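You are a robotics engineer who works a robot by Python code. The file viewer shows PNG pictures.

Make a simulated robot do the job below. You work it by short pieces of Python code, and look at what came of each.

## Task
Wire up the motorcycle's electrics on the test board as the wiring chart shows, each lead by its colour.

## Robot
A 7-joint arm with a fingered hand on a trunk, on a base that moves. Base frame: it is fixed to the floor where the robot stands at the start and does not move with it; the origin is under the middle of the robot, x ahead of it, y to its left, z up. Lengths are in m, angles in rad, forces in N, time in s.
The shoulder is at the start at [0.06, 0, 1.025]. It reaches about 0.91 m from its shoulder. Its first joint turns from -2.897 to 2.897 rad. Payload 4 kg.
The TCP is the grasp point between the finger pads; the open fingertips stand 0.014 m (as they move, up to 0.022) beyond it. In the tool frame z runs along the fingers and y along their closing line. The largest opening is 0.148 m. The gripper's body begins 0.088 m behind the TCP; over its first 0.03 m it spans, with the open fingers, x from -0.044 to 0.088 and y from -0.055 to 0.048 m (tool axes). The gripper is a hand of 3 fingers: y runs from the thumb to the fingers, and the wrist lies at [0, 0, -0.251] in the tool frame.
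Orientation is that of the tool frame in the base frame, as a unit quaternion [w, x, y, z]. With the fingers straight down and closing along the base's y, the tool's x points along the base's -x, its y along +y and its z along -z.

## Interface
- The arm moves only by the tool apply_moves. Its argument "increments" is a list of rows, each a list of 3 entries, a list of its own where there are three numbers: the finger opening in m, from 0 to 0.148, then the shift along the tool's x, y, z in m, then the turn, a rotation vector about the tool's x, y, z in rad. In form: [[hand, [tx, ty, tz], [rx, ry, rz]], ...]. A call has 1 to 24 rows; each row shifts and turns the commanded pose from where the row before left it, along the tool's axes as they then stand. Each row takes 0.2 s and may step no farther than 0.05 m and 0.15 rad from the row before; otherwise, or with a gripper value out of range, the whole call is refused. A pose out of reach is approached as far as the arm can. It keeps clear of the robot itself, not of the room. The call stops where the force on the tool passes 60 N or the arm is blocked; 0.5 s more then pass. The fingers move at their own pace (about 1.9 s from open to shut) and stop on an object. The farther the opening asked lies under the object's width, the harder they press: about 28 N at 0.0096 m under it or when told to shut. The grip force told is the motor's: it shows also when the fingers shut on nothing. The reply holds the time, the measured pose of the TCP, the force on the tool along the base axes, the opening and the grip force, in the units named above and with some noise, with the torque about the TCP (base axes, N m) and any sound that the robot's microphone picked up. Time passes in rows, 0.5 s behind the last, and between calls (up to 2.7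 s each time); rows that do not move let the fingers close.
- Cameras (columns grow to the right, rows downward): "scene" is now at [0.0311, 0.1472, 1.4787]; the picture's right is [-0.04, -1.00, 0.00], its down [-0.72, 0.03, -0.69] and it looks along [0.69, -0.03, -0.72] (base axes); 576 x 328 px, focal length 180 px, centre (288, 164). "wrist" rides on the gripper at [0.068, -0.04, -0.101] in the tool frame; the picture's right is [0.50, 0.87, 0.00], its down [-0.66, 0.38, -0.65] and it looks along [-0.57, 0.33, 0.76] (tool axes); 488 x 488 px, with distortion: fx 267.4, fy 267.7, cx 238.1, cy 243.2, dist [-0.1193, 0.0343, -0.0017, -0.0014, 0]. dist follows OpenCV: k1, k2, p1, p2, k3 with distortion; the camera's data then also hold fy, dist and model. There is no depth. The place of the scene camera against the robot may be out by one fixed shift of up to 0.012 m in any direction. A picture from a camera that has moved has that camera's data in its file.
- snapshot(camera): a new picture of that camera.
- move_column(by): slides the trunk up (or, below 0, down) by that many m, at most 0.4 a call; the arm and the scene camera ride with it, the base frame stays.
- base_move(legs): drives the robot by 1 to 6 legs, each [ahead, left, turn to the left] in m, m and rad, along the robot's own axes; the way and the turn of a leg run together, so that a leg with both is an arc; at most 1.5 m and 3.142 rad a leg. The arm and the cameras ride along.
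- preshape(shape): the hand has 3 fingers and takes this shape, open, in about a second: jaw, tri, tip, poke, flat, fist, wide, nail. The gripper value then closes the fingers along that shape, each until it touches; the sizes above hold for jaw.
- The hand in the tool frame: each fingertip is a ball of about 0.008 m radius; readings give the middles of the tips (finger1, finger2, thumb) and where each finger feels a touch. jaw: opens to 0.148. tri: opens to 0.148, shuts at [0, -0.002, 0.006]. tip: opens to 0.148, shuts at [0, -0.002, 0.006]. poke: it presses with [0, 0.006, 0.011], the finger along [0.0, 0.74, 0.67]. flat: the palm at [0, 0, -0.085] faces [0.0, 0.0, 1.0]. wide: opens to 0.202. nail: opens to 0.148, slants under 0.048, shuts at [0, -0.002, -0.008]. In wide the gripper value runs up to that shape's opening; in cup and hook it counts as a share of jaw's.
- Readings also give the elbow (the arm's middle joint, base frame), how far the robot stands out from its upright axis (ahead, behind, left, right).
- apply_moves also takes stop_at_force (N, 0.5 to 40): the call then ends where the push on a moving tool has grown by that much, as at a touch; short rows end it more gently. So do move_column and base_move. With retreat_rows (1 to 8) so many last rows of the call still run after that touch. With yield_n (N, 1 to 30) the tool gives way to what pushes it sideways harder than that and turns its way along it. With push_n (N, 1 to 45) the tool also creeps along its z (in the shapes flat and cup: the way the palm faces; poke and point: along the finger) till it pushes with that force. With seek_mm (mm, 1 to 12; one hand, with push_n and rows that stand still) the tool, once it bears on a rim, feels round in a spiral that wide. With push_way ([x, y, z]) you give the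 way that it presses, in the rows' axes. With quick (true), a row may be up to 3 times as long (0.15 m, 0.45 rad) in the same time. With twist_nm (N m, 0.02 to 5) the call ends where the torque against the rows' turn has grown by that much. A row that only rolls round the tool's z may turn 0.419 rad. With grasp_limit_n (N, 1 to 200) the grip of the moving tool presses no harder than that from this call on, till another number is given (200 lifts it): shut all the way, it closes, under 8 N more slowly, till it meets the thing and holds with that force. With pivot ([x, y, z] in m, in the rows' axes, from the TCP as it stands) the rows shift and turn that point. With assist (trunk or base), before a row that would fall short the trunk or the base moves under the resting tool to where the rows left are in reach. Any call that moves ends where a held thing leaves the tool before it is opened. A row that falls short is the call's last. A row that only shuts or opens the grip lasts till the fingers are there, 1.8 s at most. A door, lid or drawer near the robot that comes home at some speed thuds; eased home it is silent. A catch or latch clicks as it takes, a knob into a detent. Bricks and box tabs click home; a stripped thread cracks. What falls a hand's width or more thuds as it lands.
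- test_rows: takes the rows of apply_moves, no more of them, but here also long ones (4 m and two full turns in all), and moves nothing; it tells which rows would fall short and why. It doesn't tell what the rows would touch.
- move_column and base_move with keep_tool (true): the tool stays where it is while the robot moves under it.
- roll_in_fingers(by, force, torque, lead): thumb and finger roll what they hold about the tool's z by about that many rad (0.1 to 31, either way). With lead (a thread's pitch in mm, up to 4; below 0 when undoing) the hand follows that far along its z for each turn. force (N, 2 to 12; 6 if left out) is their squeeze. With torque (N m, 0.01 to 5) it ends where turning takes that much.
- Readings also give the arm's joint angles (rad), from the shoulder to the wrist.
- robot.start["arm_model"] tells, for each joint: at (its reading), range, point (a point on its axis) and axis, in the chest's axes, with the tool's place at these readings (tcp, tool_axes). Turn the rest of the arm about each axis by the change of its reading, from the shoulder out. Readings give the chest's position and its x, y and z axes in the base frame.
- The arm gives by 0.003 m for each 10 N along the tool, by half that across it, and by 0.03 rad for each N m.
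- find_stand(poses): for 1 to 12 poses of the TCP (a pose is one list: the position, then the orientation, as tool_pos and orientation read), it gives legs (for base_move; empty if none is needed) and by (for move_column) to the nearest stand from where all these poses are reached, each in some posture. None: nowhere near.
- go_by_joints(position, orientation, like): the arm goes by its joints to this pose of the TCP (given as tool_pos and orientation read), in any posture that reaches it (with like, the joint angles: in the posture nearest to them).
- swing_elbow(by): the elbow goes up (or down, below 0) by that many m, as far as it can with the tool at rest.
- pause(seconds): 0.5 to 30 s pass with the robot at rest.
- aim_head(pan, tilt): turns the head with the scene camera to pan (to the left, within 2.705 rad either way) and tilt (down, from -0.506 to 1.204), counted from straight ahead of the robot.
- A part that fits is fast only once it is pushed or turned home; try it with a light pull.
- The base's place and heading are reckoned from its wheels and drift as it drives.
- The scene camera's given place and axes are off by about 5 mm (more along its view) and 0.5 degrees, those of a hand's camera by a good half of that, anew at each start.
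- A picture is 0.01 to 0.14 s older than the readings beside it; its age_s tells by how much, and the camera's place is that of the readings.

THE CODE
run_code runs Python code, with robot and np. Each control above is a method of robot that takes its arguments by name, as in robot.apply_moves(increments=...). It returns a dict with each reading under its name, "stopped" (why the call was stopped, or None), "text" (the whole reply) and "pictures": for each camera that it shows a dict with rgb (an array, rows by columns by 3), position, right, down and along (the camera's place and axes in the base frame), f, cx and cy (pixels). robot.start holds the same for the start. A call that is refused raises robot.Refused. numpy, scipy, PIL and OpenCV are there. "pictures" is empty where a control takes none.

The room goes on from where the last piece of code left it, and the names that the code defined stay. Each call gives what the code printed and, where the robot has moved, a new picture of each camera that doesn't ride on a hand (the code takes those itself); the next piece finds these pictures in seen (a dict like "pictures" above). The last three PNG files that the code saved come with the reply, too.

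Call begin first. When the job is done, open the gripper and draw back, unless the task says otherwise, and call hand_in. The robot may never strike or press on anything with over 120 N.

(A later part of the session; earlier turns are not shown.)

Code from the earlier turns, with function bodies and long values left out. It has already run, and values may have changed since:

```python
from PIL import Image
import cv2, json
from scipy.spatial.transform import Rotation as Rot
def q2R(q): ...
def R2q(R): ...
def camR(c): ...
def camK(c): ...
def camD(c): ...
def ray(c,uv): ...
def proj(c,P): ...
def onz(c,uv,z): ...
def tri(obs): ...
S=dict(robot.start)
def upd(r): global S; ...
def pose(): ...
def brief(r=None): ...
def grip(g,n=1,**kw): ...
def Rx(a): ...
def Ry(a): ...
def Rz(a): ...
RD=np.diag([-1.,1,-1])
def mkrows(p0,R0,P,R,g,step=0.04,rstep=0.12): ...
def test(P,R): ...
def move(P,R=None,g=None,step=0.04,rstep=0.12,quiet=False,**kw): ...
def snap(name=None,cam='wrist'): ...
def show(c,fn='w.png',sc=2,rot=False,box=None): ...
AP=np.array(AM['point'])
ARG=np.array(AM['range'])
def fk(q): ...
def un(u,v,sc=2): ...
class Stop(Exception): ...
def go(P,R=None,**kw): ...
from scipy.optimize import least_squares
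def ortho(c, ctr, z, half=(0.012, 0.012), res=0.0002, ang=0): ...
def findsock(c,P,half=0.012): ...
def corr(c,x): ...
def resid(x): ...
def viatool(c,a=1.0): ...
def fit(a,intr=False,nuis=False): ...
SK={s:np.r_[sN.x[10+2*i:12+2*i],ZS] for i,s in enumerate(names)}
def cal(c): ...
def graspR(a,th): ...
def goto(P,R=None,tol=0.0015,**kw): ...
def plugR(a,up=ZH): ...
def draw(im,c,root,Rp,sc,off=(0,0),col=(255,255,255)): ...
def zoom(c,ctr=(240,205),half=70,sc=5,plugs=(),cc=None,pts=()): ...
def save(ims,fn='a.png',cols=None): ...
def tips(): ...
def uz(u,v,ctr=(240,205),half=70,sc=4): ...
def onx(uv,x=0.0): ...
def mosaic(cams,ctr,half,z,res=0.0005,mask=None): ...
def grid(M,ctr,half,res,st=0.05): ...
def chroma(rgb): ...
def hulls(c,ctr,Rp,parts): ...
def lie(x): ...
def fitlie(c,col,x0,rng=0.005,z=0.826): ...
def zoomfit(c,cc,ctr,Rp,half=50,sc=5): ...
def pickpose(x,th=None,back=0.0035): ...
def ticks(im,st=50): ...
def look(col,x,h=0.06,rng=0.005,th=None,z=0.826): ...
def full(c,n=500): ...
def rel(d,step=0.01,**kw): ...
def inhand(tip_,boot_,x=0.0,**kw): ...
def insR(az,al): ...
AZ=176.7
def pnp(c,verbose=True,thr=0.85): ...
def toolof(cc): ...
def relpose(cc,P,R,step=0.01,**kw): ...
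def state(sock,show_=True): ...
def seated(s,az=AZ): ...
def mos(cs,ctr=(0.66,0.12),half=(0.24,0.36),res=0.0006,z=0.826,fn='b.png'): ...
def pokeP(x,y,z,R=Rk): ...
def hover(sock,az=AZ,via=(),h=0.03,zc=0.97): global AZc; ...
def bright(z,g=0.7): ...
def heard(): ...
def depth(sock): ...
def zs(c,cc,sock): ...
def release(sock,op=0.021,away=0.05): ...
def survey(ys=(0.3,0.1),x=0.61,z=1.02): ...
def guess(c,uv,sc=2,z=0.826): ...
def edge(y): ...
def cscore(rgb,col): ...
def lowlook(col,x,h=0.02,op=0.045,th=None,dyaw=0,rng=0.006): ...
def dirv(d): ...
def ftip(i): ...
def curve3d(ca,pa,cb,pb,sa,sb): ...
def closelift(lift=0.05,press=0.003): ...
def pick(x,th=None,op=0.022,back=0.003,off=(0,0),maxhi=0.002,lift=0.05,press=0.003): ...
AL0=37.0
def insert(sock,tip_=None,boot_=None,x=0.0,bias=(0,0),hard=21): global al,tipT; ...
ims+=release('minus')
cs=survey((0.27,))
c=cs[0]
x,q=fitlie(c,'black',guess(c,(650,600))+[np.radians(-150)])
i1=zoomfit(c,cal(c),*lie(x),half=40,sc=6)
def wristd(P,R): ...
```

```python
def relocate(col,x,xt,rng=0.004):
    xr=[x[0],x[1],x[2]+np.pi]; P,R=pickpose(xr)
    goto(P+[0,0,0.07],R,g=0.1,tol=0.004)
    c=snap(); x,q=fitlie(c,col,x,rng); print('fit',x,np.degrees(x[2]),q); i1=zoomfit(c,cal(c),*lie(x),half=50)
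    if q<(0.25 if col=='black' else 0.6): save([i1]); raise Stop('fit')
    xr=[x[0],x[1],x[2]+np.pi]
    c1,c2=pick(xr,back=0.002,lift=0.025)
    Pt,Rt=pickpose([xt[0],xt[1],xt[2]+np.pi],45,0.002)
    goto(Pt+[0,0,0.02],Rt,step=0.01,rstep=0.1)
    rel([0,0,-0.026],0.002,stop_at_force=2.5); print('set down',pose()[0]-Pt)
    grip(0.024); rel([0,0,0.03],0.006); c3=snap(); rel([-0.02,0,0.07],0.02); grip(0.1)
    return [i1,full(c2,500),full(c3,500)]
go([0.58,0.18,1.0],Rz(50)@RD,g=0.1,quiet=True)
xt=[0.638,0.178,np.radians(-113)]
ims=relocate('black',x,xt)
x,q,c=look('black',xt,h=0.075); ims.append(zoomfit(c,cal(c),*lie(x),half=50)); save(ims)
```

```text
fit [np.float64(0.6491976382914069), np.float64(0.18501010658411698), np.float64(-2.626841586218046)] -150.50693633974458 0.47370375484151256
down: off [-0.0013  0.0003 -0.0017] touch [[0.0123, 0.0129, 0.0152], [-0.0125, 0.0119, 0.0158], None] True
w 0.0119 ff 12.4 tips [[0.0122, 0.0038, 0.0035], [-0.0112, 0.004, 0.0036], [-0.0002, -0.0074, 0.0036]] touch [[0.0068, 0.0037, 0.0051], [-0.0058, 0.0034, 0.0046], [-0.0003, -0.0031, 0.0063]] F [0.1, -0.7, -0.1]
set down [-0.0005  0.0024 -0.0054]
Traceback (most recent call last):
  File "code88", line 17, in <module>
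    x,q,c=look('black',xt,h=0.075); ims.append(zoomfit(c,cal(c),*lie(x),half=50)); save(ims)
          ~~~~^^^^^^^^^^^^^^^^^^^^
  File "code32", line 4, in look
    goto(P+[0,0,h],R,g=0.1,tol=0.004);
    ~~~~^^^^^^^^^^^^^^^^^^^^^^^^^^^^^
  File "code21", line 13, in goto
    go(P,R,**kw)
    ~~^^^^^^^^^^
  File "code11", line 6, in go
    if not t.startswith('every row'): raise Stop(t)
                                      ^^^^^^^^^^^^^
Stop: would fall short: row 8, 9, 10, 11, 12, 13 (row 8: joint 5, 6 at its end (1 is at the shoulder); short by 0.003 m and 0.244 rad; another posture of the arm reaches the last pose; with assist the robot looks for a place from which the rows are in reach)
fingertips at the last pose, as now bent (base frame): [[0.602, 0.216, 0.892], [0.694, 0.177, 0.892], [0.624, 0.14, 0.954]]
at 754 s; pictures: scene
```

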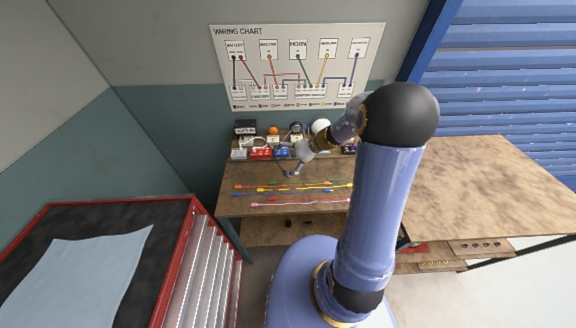

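```python
print(S['joint angles'])
def RZa(az,th=0): return graspR(dirv(az),th)
for az,th in [(20,35),(-30,20),(-90,20)]:
    print(test([0.60,0.18,0.98],RZa(az,th))[:150]); go([0.60,0.18,0.98],RZa(az,th),quiet=True); print(S['joint angles'])
x,q,c=look('black',xt,h=0.075); ims.append(zoomfit(c,cal(c),*lie(x),half=50)); save(ims)
```

```text
[0.106, 0.318, -0.051, 2.107, -2.023, -0.876, -2.15]
every row is in reach
fingertips at the last pose, as now bent (base frame): [[0.6, 0.125, 0.96], [0.565, 0.219, 0.96], [0.649, 0.196, 1.01]]
[-0.138, -0.033, 0.056, 2.281, -2.829, -0.3, -0.428]
every row is in reach
fingertips at the last pose, as now bent (base frame): [[0.553, 0.149, 0.965], [0.603, 0.236, 0.966], [0.649, 0.151, 0.995]]
[1.609, -0.894, 1.44, 1.953, -2.292, -1.082, 0.12]
every row is in reach
fingertips at the last pose, as now bent (base frame): [[0.551, 0.205, 0.964], [0.651, 0.205, 0.964], [0.601, 0.123, 0.994]]
[1.862, -1.189, 1.4, 1.616, -2.286, -1.574, 1.15]
fit black [0.6376 0.1751] yaw -143.5 q 0.48
at 763 s; pictures: scene, a.png
```

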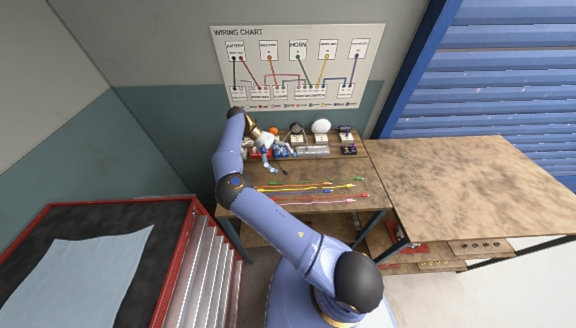

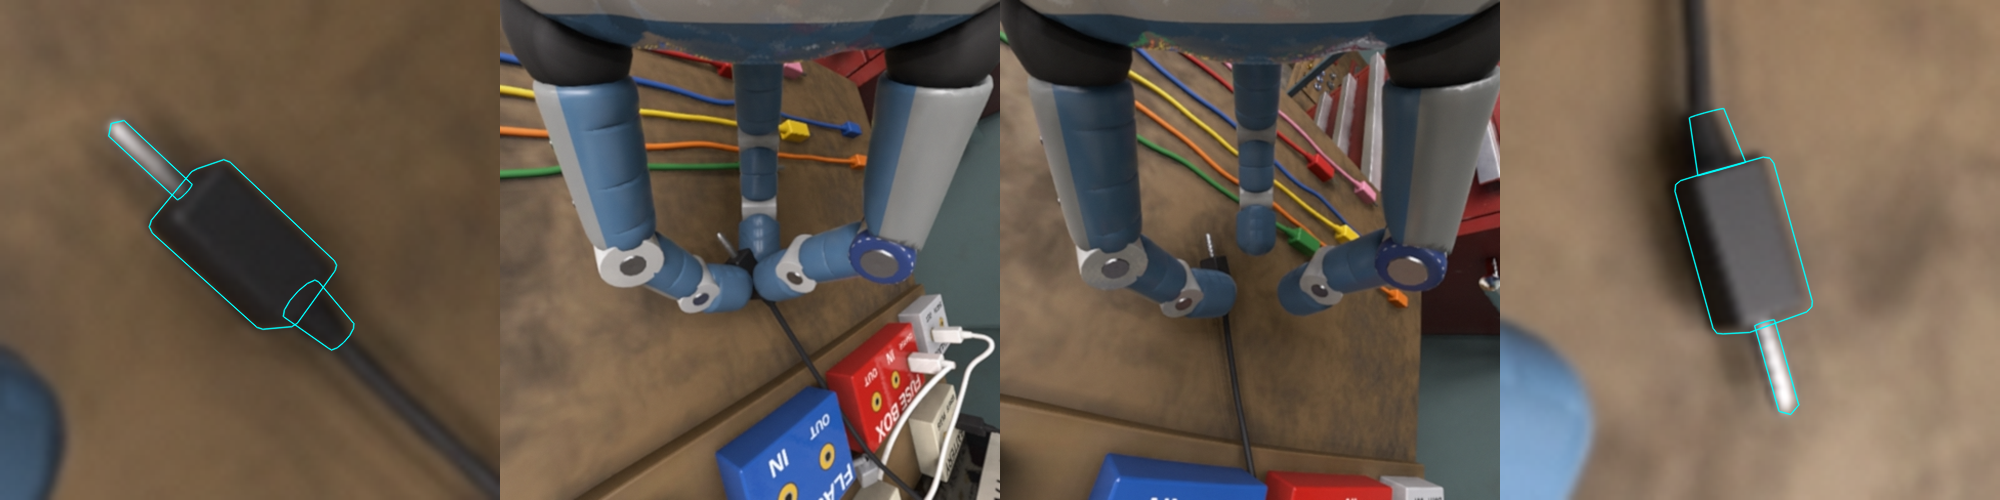

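```python
def ik(P,R,q0=None):
    ch=np.array(S['chest position']); P=np.array(P)-ch
    best=None
    w_=P-0.251*R[:,2]; q1=-np.arctan2(w_[1],w_[0]-0.06)
    for q7 in (-2,0,2):
        q0=np.array([q1,0.5,0,1.5,0,1.0,q7])
        def f(q):
            p,Rm,_,_=fk(q); return np.r_[(p-P)*100,Rot.from_matrix(Rm.T@R).as_rotvec()*20,0.1*q[2],0.02*q[4]]
        s=least_squares(f,q0,bounds=(ARG[:,0]+0.02,ARG[:,1]-0.02))
        if best is None or s.cost<best.cost: best=s
    return best.x,np.linalg.norm(best.fun[:6])
def home(P=(0.56,0.15,1.03),R=None):
    R=RZa(-90,0) if R is None else R
    q,e=ik(P,R); r=upd(robot.go_by_joints(position=list(map(float,P)),orientation=R2q(R),like=list(map(float,q)))); print('home',np.round(q,2),S['joint angles'],S['stopped'])
print(S['joint angles'],S['elbow'])
rel([-0.03,0,0.12],0.03)
home((0.58,0.18,1.04),RZa(-130,10))
for th in (45,42,40):
    for dy in (0,5):
        P,R=pickpose([x[0],x[1],x[2]+np.radians(dy)],th); print(th,dy,ik(P,R),ik(P+[0,0,0.05],R)[1])
```

```text
[2.155, -1.377, 1.695, 1.051, -2.553, -1.808, 1.826] [0.3838, 0.3288, 1.0856]
home [-0.31  0.31 -0.    1.52 -0.09  1.46 -0.54] [-0.279, 0.307, 0.047, 1.52, -0.108, 1.464, -0.524] None
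45 0 (array([-0.3344,  1.2574, -0.007 ,  0.6613, -0.2278,  1.9742, -0.3146]), np.float64(3.840378545679717e-06)) 0.5133926509317499
45 5 (array([-0.3582,  1.2245, -0.0081,  0.7287, -0.2696,  1.9256, -0.3682]), np.float64(4.44526476682541e-06)) 0.03451918472072943
42 0 (array([-0.3298,  1.1861, -0.0063,  0.7788, -0.2111,  1.8783, -0.3024]), np.float64(3.435057678278564e-06)) 3.6846714409734588e-06
42 5 (array([-0.3526,  1.1603, -0.0074,  0.8315, -0.2515,  1.8379, -0.3568]), np.float64(4.049257058849925e-06)) 4.302036235563877e-06
40 0 (array([-0.3264,  1.1439, -0.0059,  0.8469, -0.2015,  1.819 , -0.2969]), np.float64(3.2429706069406716e-06)) 3.4371613004557737e-06
40 5 (array([-0.3485,  1.1213, -0.007 ,  0.893 , -0.2407,  1.7825, -0.3518]), np.float64(3.850790357998483e-06)) 4.047622394014938e-06
at 770 s; pictures: scene
```

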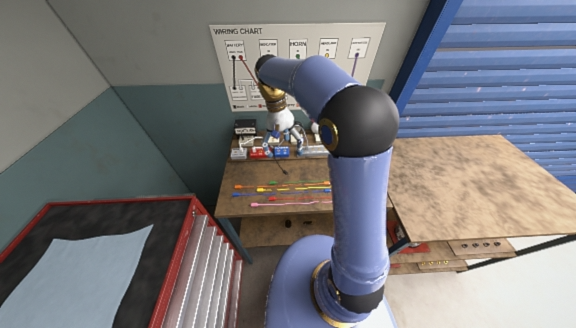

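```python
x,q,c=look('black',x,h=0.06,th=42); 
x,q,c=lowlook('black',x,h=0.026,op=0.04,th=42,rng=0.004); i1=zoomfit(c,cal(c),*lie(x),half=56); save([i1],'b.png')
c1,c2=pick(x,th=43); save([i1,bright(zoom(c1,sc=4)),bright(zoom(c2,sc=4))],'b.png')
c=hover('earth',az=AZ,via=[([0.62,0.24,0.94],RZa(-160,10)),([0.66,0.35,0.95],insR(AZ,AL0))],zc=0.94,h=0.014); print(S['joint angles'])
```

```text
fit black [0.6366 0.1745] yaw -143.6 q 0.57
fit black [0.6365 0.1772] yaw -142.1 q 0.68 None [-0.38, 0.08, 0.02]
down: off [-0.0016  0.0009 -0.0006] touch [None, [-0.0126, 0.0121, 0.0145], None] True
w 0.0051 ff 12.3 tips [[0.0112, 0.0046, 0.0056], [-0.0106, 0.0043, 0.0054], [0.0004, -0.0043, 0.0045]] touch [[0.0059, 0.005, 0.0056], [-0.0062, 0.005, 0.0063], [0.0, -0.0002, 0.008]] F [0.4, -0.6, -0.4]
w 0.0054 ff 12.1 tips [[0.0108, 0.0039, 0.0051], [-0.0112, 0.0046, 0.0063], [-0.0003, -0.0032, 0.0024]] touch [[0.0064, 0.0043, 0.0051], [-0.0054, 0.0039, 0.0066], [0.0003, 0.0014, 0.0075]] F [-0.6, -0.3, -0.3]
[-0.859, 0.798, -0.307, 1.344, -0.394, 0.574, 1.042]
at 796 s; pictures: scene, b.png, a.png
```

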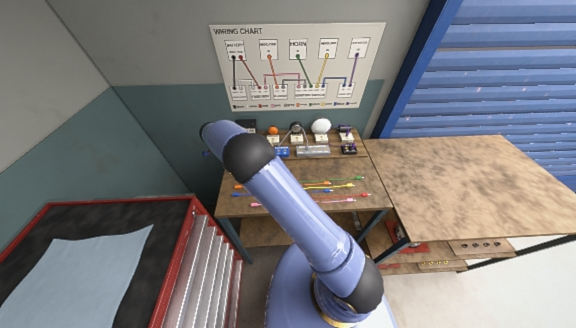

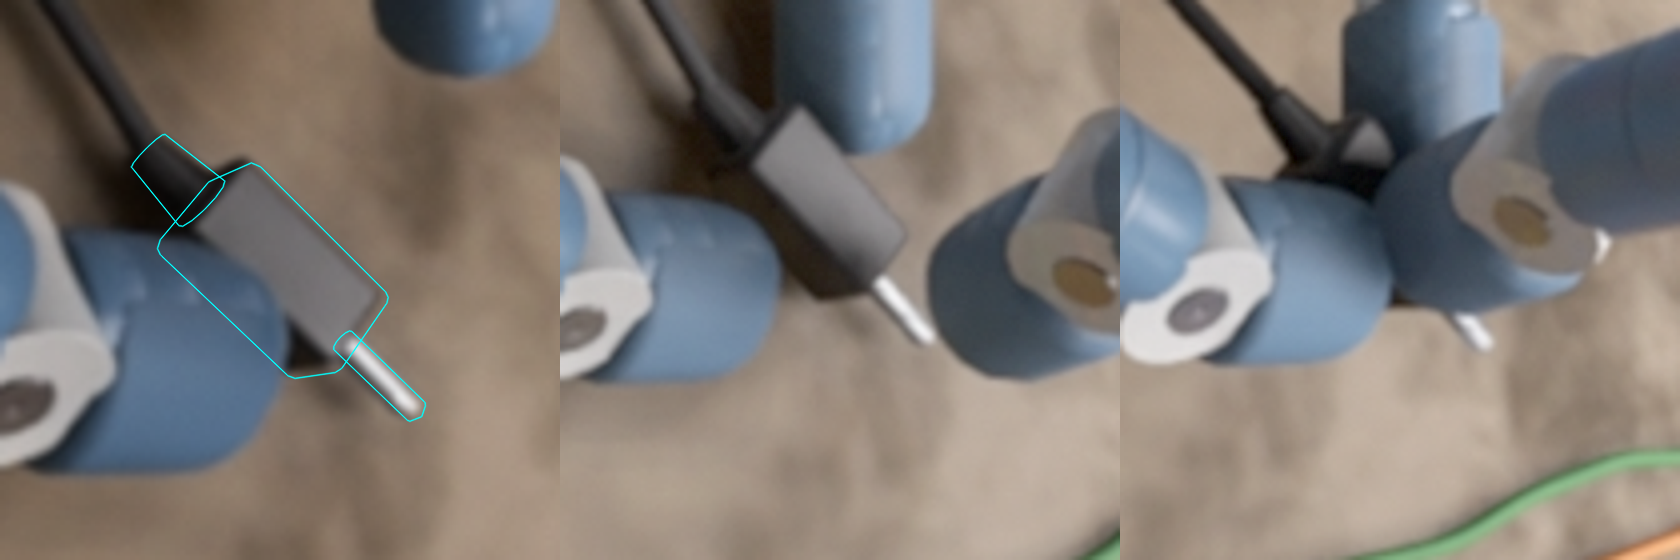

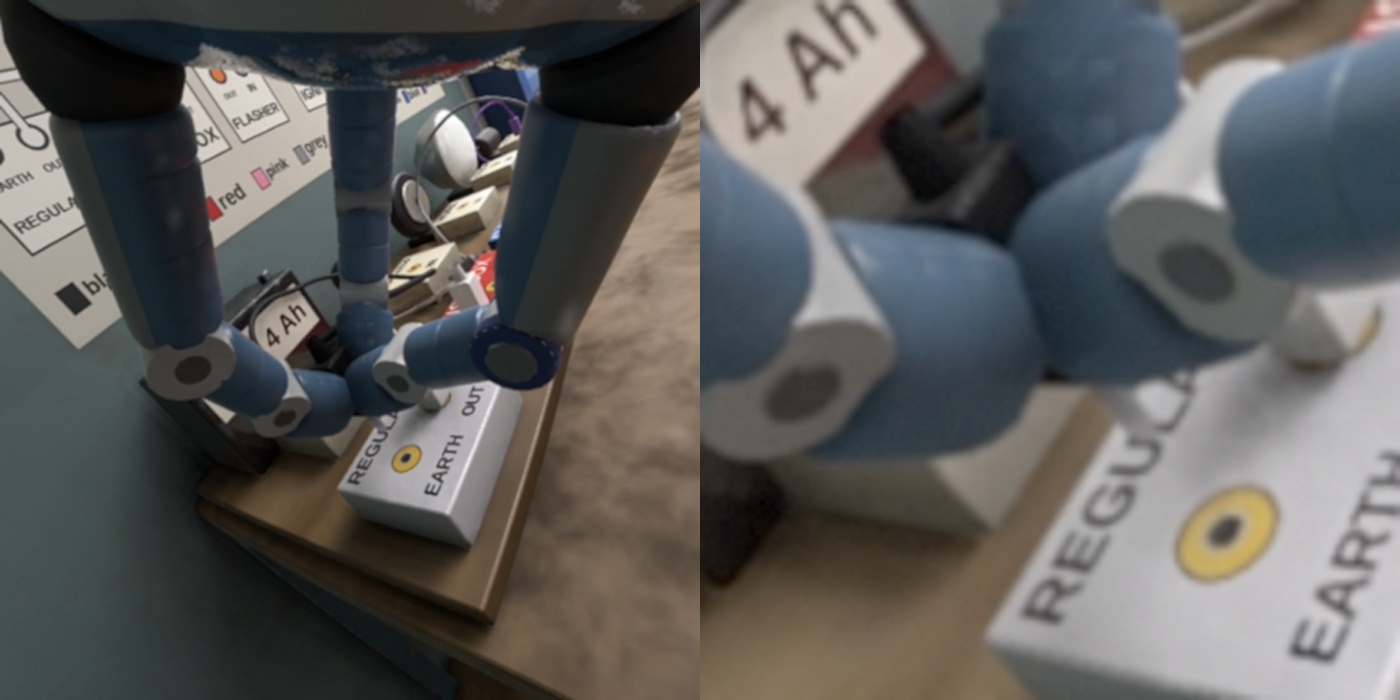

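```python
rel([0,0,-0.007],0.004); c=snap('hover'); tips()
z=zoom(c,sc=5); z2=cv2.resize(z[360:500,380:520],(700,700),interpolation=cv2.INTER_CUBIC)
save([bright(z),bright(z2)])
```

```text
w 0.0054 ff 11.6 tips [[0.0108, 0.0039, 0.0051], [-0.0112, 0.0046, 0.0063], [-0.0003, -0.0032, 0.0024]] touch [[0.0055, 0.0033, 0.005], [-0.0059, 0.0037, 0.0061], [-0.0004, 0.0013, 0.0074]] F [0.2, -0.5, -0.9]
at 797 s; pictures: scene, a.png
```

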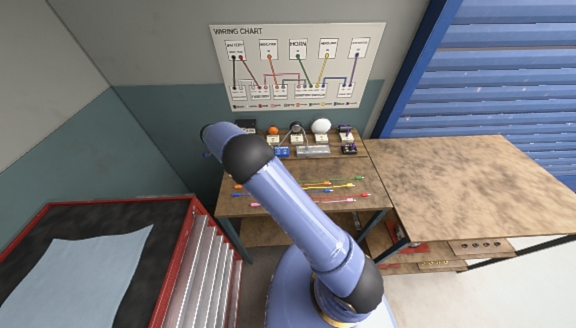

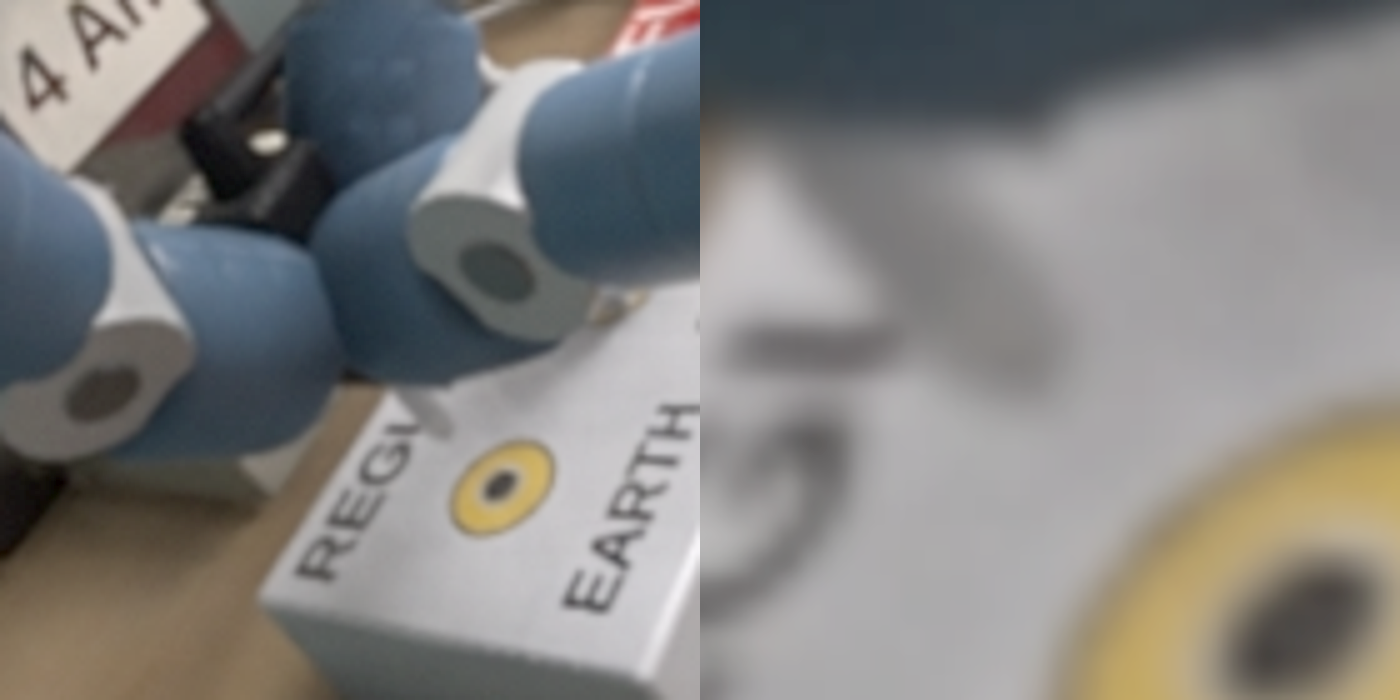

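```python
ims=insert('earth',(448,436),(198,120))
ims+=release('earth',op=0.018); save(ims[1:],'b.png')
cs=survey((0.25,),x=0.65); save([full(cs[0],976)])
```

```text
tip [ 0.     -0.0112  0.0293] len 0.0446 angle 39.8
start [ 1.1 -0.5  2.2] | 1.8:2.0 | 3.3:4.4 | 5.7:4.6 | squeeze | 7.0:5.2 | 8.1:7.3 | 8.7:9.5 | 9.7:10.6 | 12.7:9.1['heard: snap'] | 14.3:10.7
end [ -1.2   0.1 -14.3] [-6.2, 0.4, 10.7]
w 0.0059 ff 21.1 tips [[0.0108, 0.0039, 0.0051], [-0.0111, 0.0037, 0.0052], [0.0005, -0.0011, 0.0018]] touch [[0.006, 0.0038, 0.0048], [-0.0064, 0.0044, 0.0056], [-0.0003, -0.0006, 0.0079]] F [-6.2, 0.4, 10.7]
pull [4.6, 2.1, 0.2, -0.5, -3.7] []
pnp ['plus', 'fin', 'fout'] dx mm [ 0.1 -0.3  0.1] res 0.11
at 821 s; pictures: scene, b.png, a.png
```

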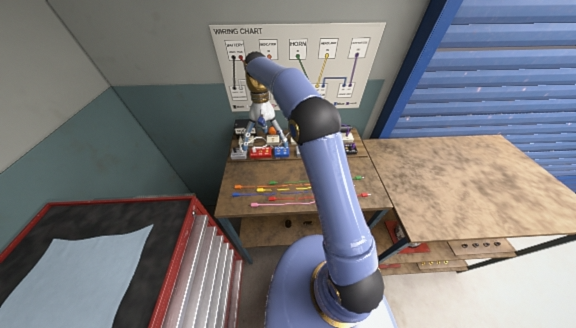

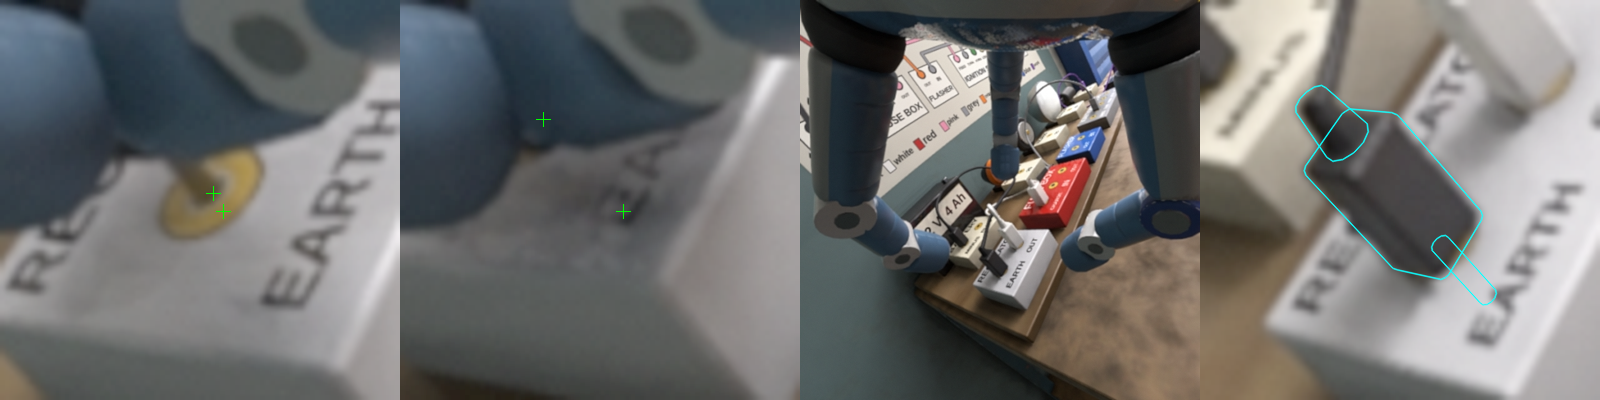

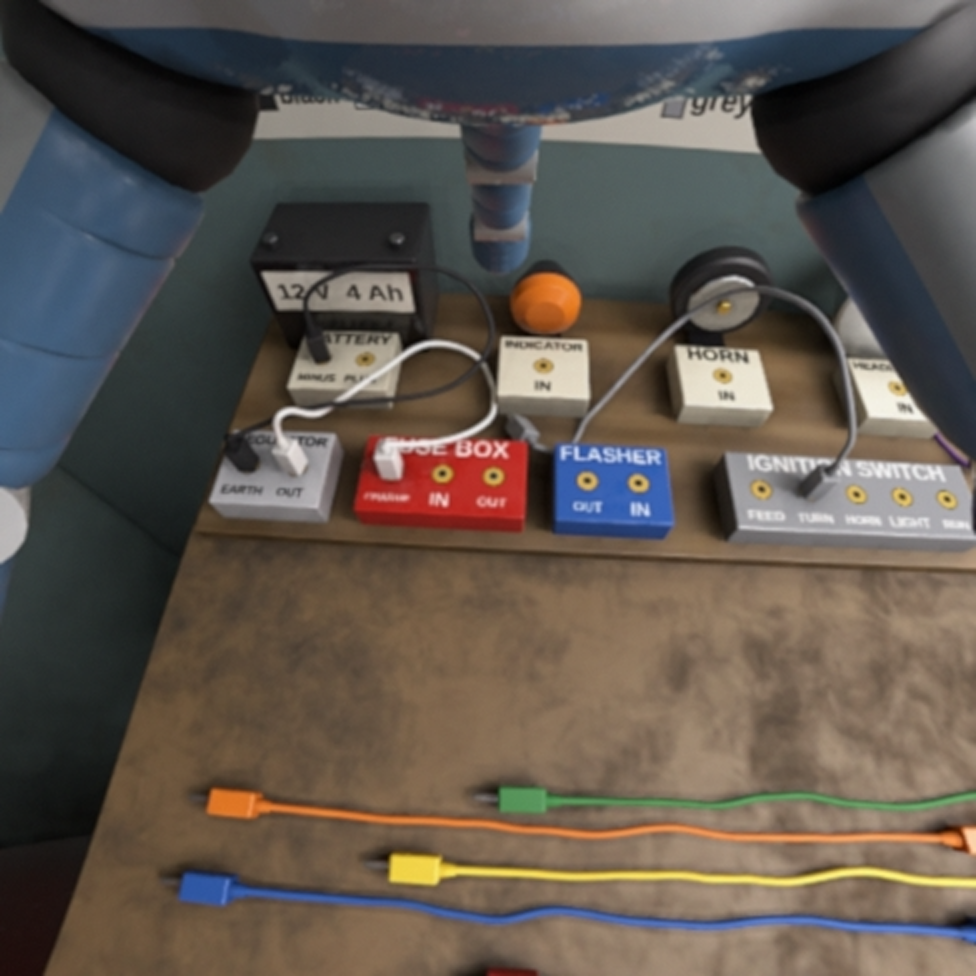

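```python
cA=cs[0]
go([0.70,0.02,1.02],Rz(10)@RD,quiet=True); upd(robot.pause(seconds=0.5)); cB=snap('gB')
save([full(cB,976)])
```

```text
at 823 s; pictures: scene, a.png
```

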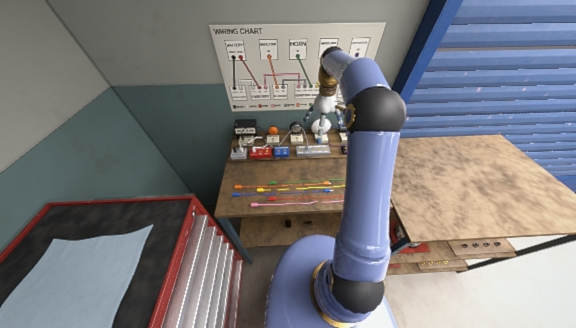

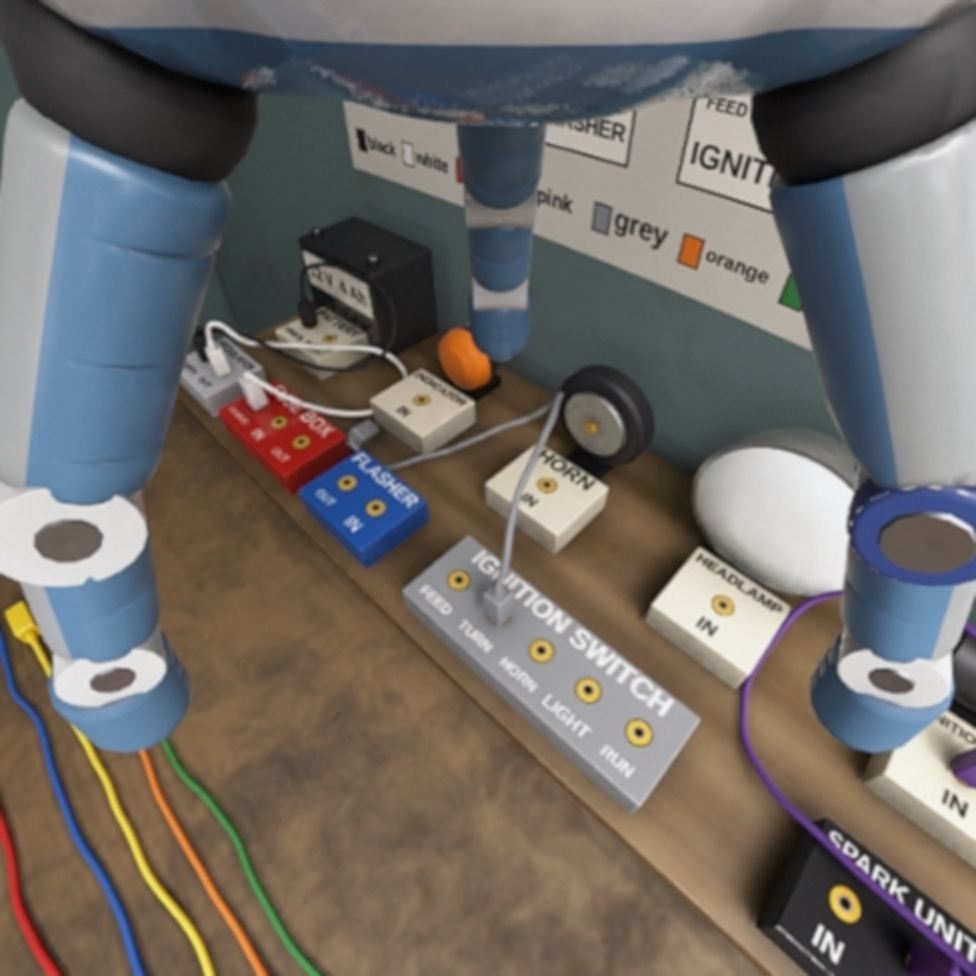

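```python
A=pnp(cA); Bc=pnp(cB)
C3=curve3d(A,[(850,440),(851,405),(843,360),(822,320),(790,297),(755,289),(720,297),(685,320),(650,352),(620,383),(590,412)],Bc,[(499,590),(504,560),(510,525),(520,487),(535,453),(550,420),(559,400),(553,405),(535,415),(500,427),(460,446),(420,458),(393,467)],2,2)
```

```text
pnp ['fin', 'fout', 'flout'] dx mm [ 0.4 -0.  -0. ] res 0.08
pnp ['head', 'feed', 'shorn', 'light', 'run', 'spin'] dx mm [ 0.2 -0.2  0.1] res 0.09
(850, 440) 17 [0.7508 0.0593 0.9035] 0.0001
(851, 405) 193 [0.7313 0.0984 0.9586] 0.0001
(843, 360) 65 [0.7808 0.0703 0.9338] 0.0001
(822, 320) 90 [0.8039 0.0774 0.9396] 0.0000
(790, 297) 108 [0.8254 0.0872 0.9359] 0.0001
(755, 289) 104 [0.8459 0.0966 0.9218] 0.0014
(720, 297) 106 [0.8619 0.108  0.9029] 0.0000
(685, 320) 119 [0.8634 0.1245 0.881 ] 0.0000
(650, 352) 141 [0.849  0.1469 0.8649] 0.0001
(620, 383) 160 [0.8353 0.166  0.8478] 0.0002
(590, 412) 178 [0.8206 0.1864 0.8343] 0.0001
at 823 s; pictures: none, as the robot has not moved
```

```python
def Rc(az,t): return Ry(-t)@RZa(az,0)
Q=np.array([0.797,0.075,0.938]); Rq=Rc(110,14); Pq=Q-Rq@np.array([0,-0.006,-0.017])
go([0.68,0.07,1.03],Rc(180,10),g=0.055,quiet=True)
goto(Pq-Rq[:,2]*0.05,Rq); grip(0.055,2); c1=snap()
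goto(Pq,Rq,step=0.01); c2=snap(); tips()
save([full(c1,600),full(c2,600)])
```

```text
w 0.0558 ff 0.1 tips [[0.0307, 0.0178, 0.0058], [-0.0303, 0.018, 0.0063], [-0.0006, -0.0358, 0.0061]] touch None F [-0.3, 0.6, 0.1]
at 833 s; pictures: scene, a.png
```

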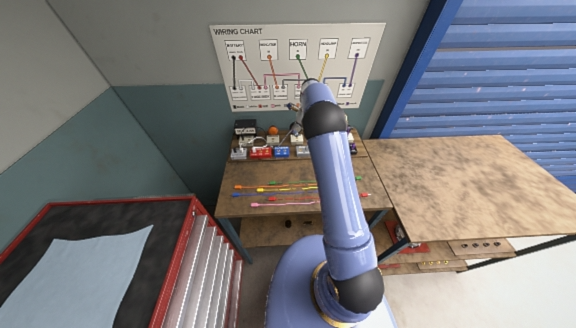

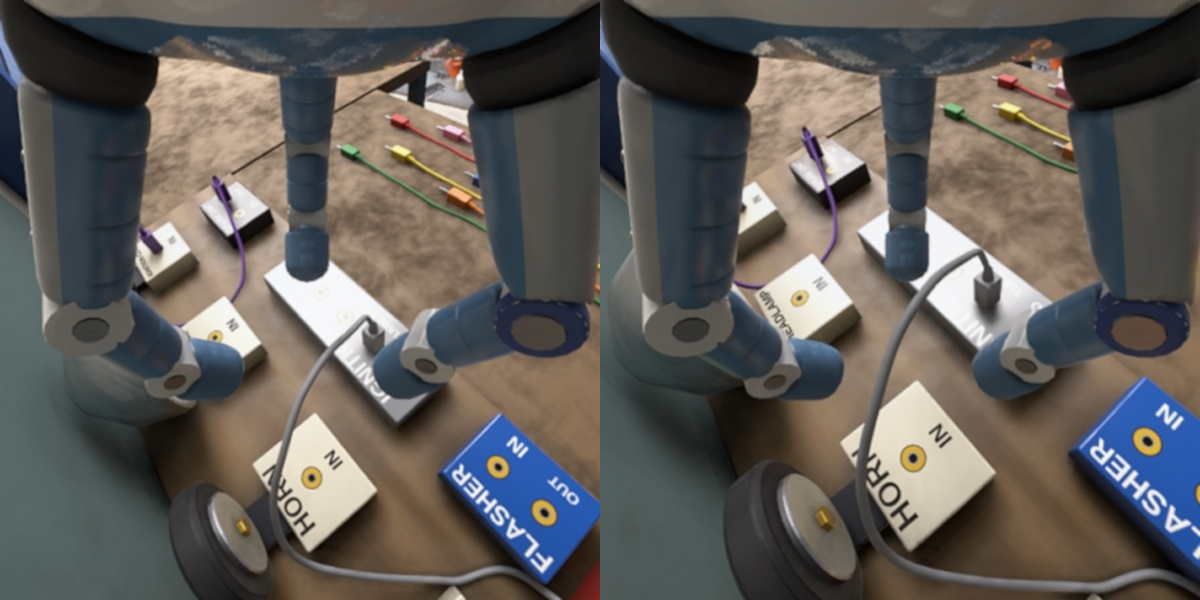

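```python
grip(0.0,2,grasp_limit_n=5); tips(); ims=[full(snap(),500)]
for P,az,t in [([0.79,0.11,0.975],125,18),([0.775,0.19,1.03],160,24)]:
    r=go(P,Rc(az,t),step=0.012,rstep=0.08,stop_at_force=4); tips(); ims.append(full(snap(),500))
    if r['stopped']: break
save(ims); s=snap(None,'scene'); show(s,'b.png',6,box=(225,95,345,185))
```

```text
w 0.0001 ff 4.6 tips [[0.0069, 0.004, 0.0063], [-0.005, 0.0039, 0.0071], [-0.0007, -0.0067, 0.0063]] touch None F [-0.7, 0.6, -0.5]
move [0.79  0.11  0.975] err 0.0029 0.007 F [-0.3, -1.5, -2.2] w 0.0001 4.9 stop None
w 0.0001 ff 4.9 tips [[0.0069, 0.004, 0.0063], [-0.0057, 0.0028, 0.007], [-0.0009, -0.0064, 0.0062]] touch None F [-0.3, -1.5, -2.2]
move [0.775 0.19  1.03 ] err 0.0255 0.144 F [-0.2, -1.4, -2.3] w 0.0001 4.8 stop stopped in row 8: the force on the tool changed by as much as was asked; the commanded pose now lies on the row's line, as far along as the tool got
w 0.0001 ff 4.8 tips [[0.0052, 0.0033, 0.0048], [-0.0049, 0.0032, 0.0071], [-0.0009, -0.0064, 0.0062]] touch None F [-0.2, -1.4, -2.3]
at 844 s; pictures: scene, a.png, b.png
```

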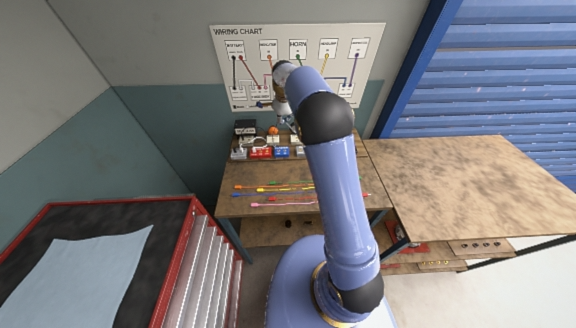

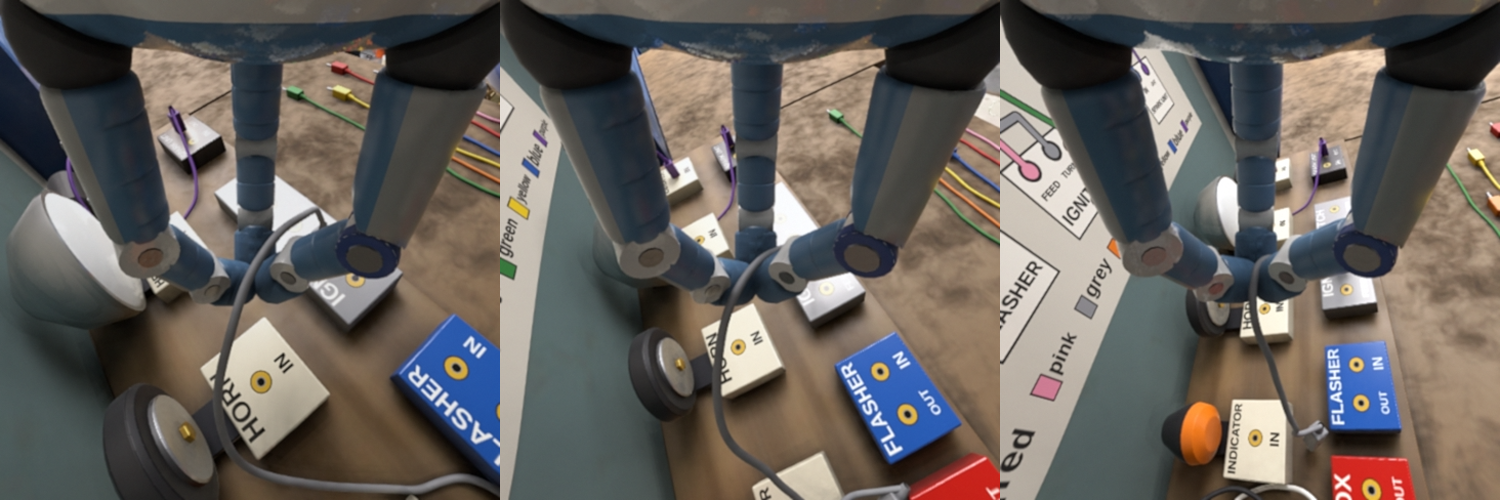

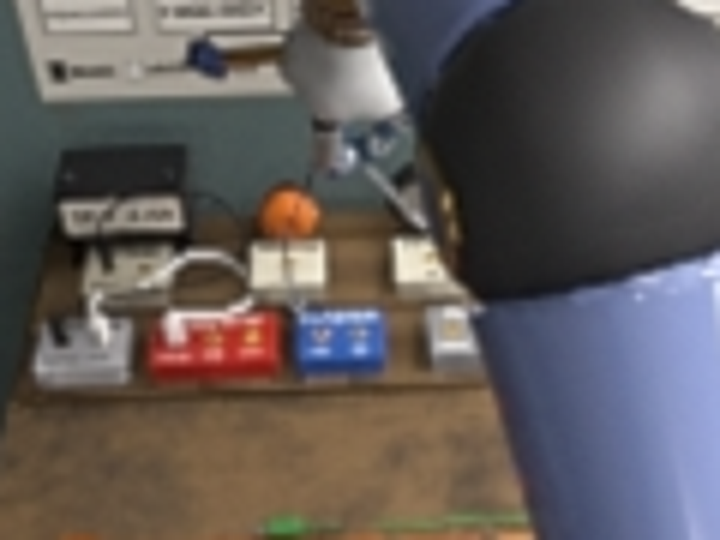

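```python
TB=SK['turn']+[0,0,0.032]
p,Rm=pose(); print(p,np.linalg.norm(p-TB))
u=(p-TB)/np.linalg.norm(p-TB)
go(p-0.012*u,Rm,step=0.006,quiet=True)
Rh=insR(165,62)
go(p-0.012*u,Rh,rstep=0.08,quiet=True); print(S['joint angles'])
grip(0.012); upd(robot.pause(seconds=0.5)); print(S['mean force'])
ims=[full(snap(),500)]
for i in range(5):
    rel(np.array([-0.001,0.008,0.007]),0.004); upd(robot.pause(seconds=0.5)); print(np.linalg.norm(pose()[0]-TB),S['mean force'])
    if np.linalg.norm(S['mean force'])>3: break
ims.append(full(snap(),500)); save(ims); s=snap(None,'scene'); show(s,'b.png',6,box=(225,95,345,185))
```

```text
[0.7794 0.1689 1.0163] 0.17371076549573305
[-1.264, 0.756, -1.223, 1.951, -0.476, -0.072, 1.271]
[-0.02, 0.06, 0.17]
0.17169942526940574 [0.02, -0.15, -0.24]
0.18194976579026587 [-0.12, -0.6, -1.05]
0.19037656768455372 [-0.8, -2.13, -2.29]
at 854 s; pictures: scene, a.png, b.png
```

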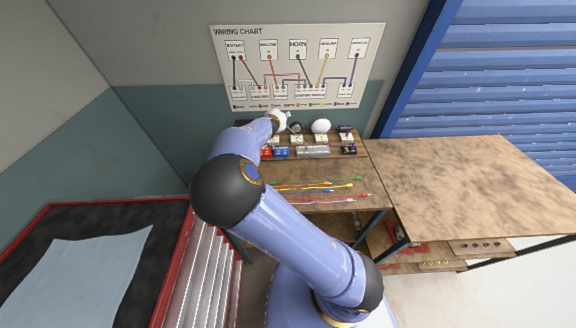

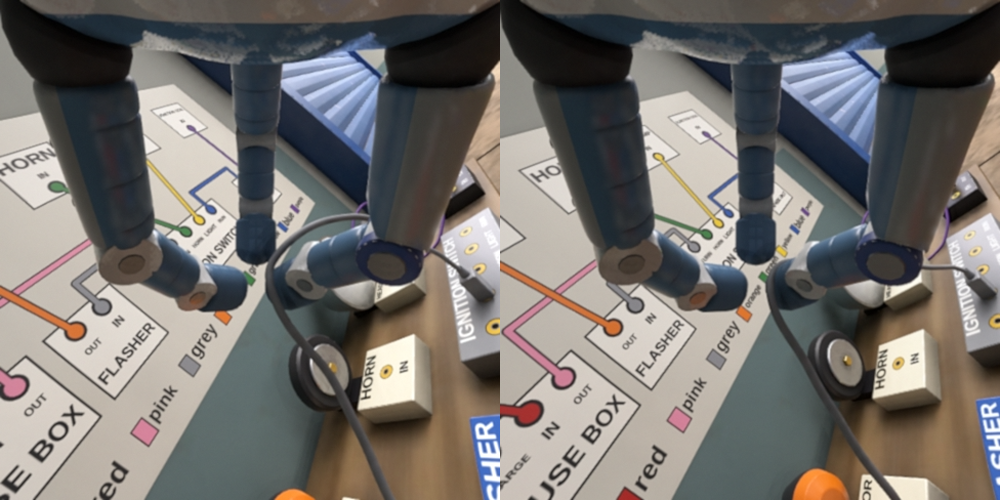

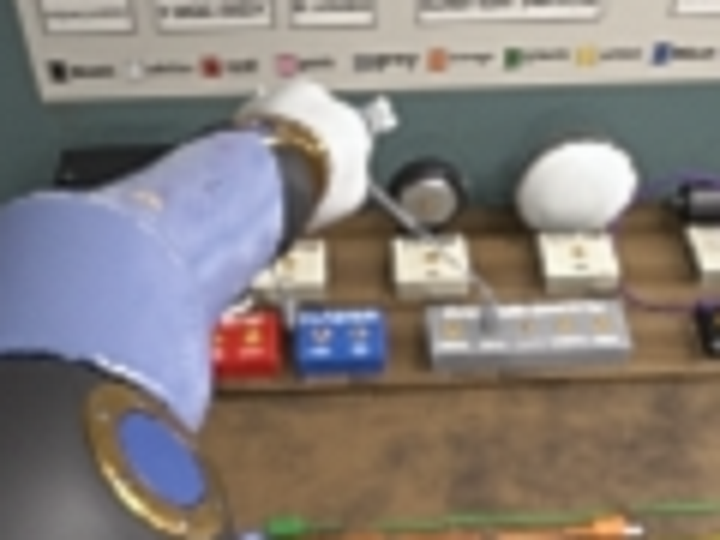

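```python
lg=[]
for i in range(12):
    rel(np.array([-0.001,0.0025,0.0045]),0.003); upd(robot.pause(seconds=0.5)); f=np.linalg.norm(S['mean force']); lg.append('%.3f:%.1f'%(np.linalg.norm(pose()[0]-TB),f))
    if f>5.5: break
print(lg,S['tool_pos'])
save([full(snap(),600)]); s=snap(None,'scene'); show(s,'b.png',6,box=(225,95,345,185))
```

```text
['0.196:3.4', '0.201:4.0', '0.205:6.7'] [0.7709, 0.1914, 1.0404]
at 859 s; pictures: scene, a.png, b.png
```

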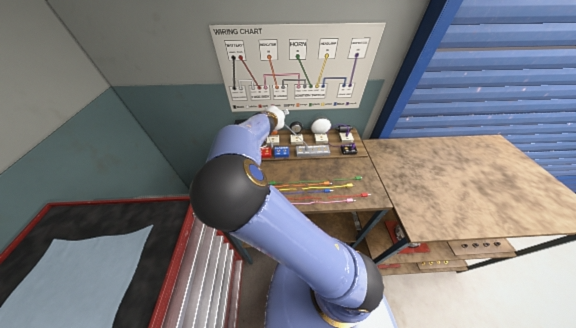

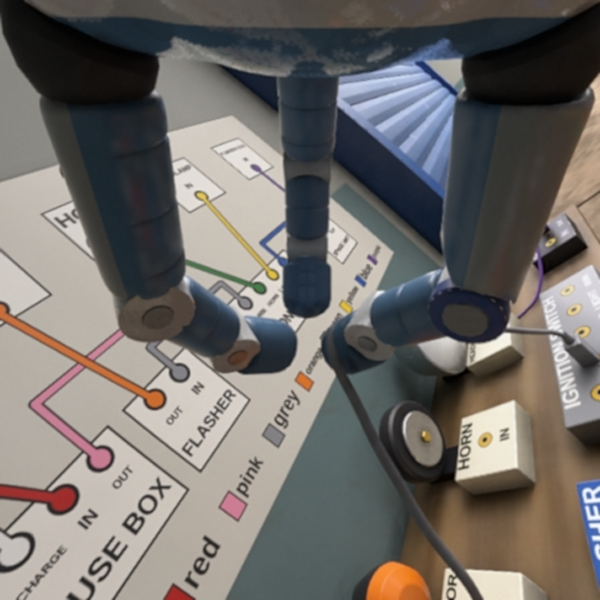

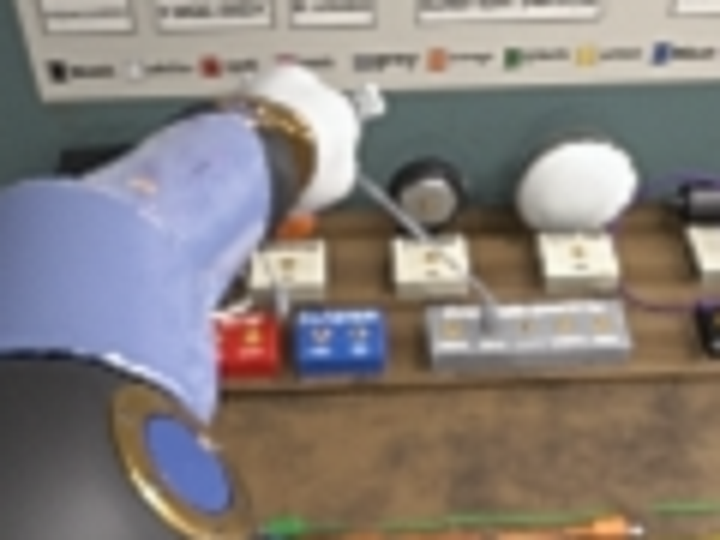

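```python
p,Rm=pose(); u=(p-TB)/np.linalg.norm(p-TB); rel(-0.011*u,0.004); grip(0.0,2,grasp_limit_n=5); print(S['force'])
ims=[]
for P,az,t in [([0.755,0.145,1.058],170,52),([0.71,0.13,1.06],185,45),([0.665,0.125,1.047],205,40)]:
    r=go(P,insR(az,t),step=0.012,rstep=0.06,stop_at_force=4,quiet=True); upd(robot.pause(seconds=0.5)); print(np.linalg.norm(pose()[0]-TB),S['mean force'],S['joint angles'])
    s=snap(None,'scene'); ims.append(np.array(Image.fromarray(s['rgb']).crop((235,95,345,195)).resize((550,500),Image.BICUBIC)))
    if r['stopped']: break
save(ims,'b.png'); save([full(snap(),600)])
```

```text
[-0.5, -2.1, 0.3]
0.19288139216086092 [-0.1, -0.14, -0.64] [-0.979, 0.302, -0.838, 1.888, -0.532, 0.234, 0.902]
0.19254271371395976 [0.5, -0.46, -1.56] [-0.476, 0.075, -0.372, 1.99, 0.007, 0.297, 0.028]
0.1901558875287545 [0.35, -0.24, -0.67] [-0.26, 0.03, -0.305, 2.044, 0.661, 0.52, -0.967]
at 872 s; pictures: scene, b.png, a.png
```

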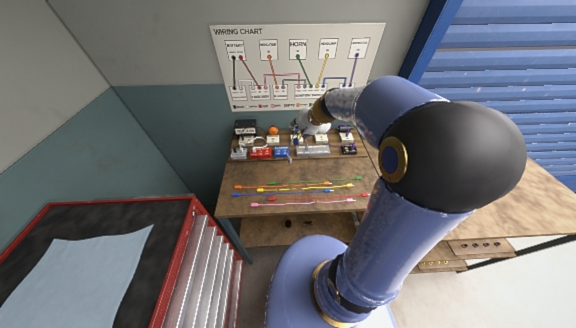

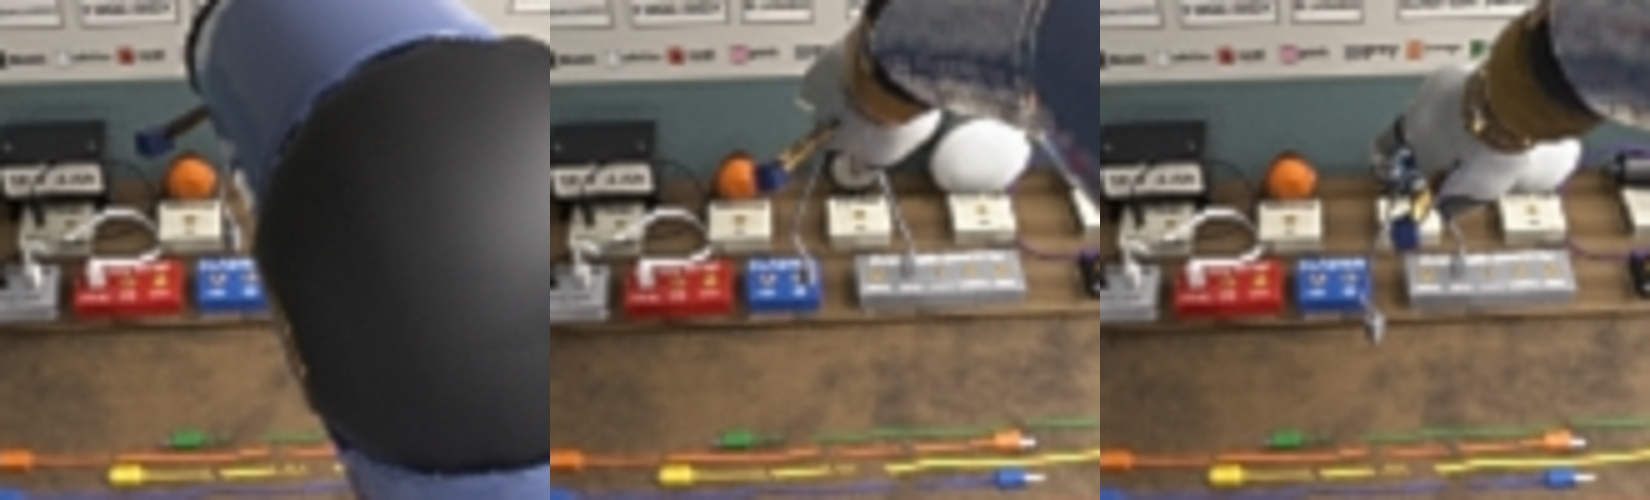

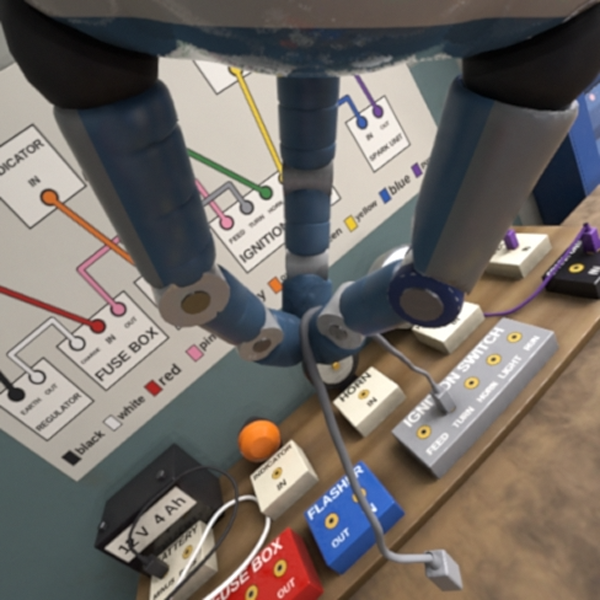

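```python
c=snap(); s=snap(None,'scene')
Pp,er=tri([(cal(c),un(445,570,600/488)),(s,(290.6,160.6))]); print(Pp,er,S['tool_pos'])
offp=Pp-pose()[0]
ims=[]
tx=np.array([0.655,0.085])-offp[:2]; zt=0.846-offp[2]
Rg_=insR(200,40)
for P in [[tx[0],tx[1],1.03],[tx[0],tx[1]+0.005,zt],[0.655,0.145,zt-0.035],[0.655,0.19,0.93],[0.66,0.212,0.885]]:
    assert np.linalg.norm(np.array(P)-TB)<0.193
    r=go(P,Rg_,step=0.008,rstep=0.06,stop_at_force=4,quiet=True)
    s=snap(None,'scene'); ims.append(np.array(Image.fromarray(s['rgb']).crop((250,120,330,195)).resize((400,375),Image.BICUBIC)))
    if r['stopped']: break
save(ims,'b.png'); save([full(snap(),600)]); print(S['joint angles'])
```

```text
[0.6306 0.1523 0.9308] [0.00035549686531655275, 0.000355496865316682] [0.666, 0.1254, 1.0453]
[-0.522, 0.347, -0.307, 2.244, 2.313, 0.208, -2.342]
at 889 s; pictures: scene, b.png, a.png
```

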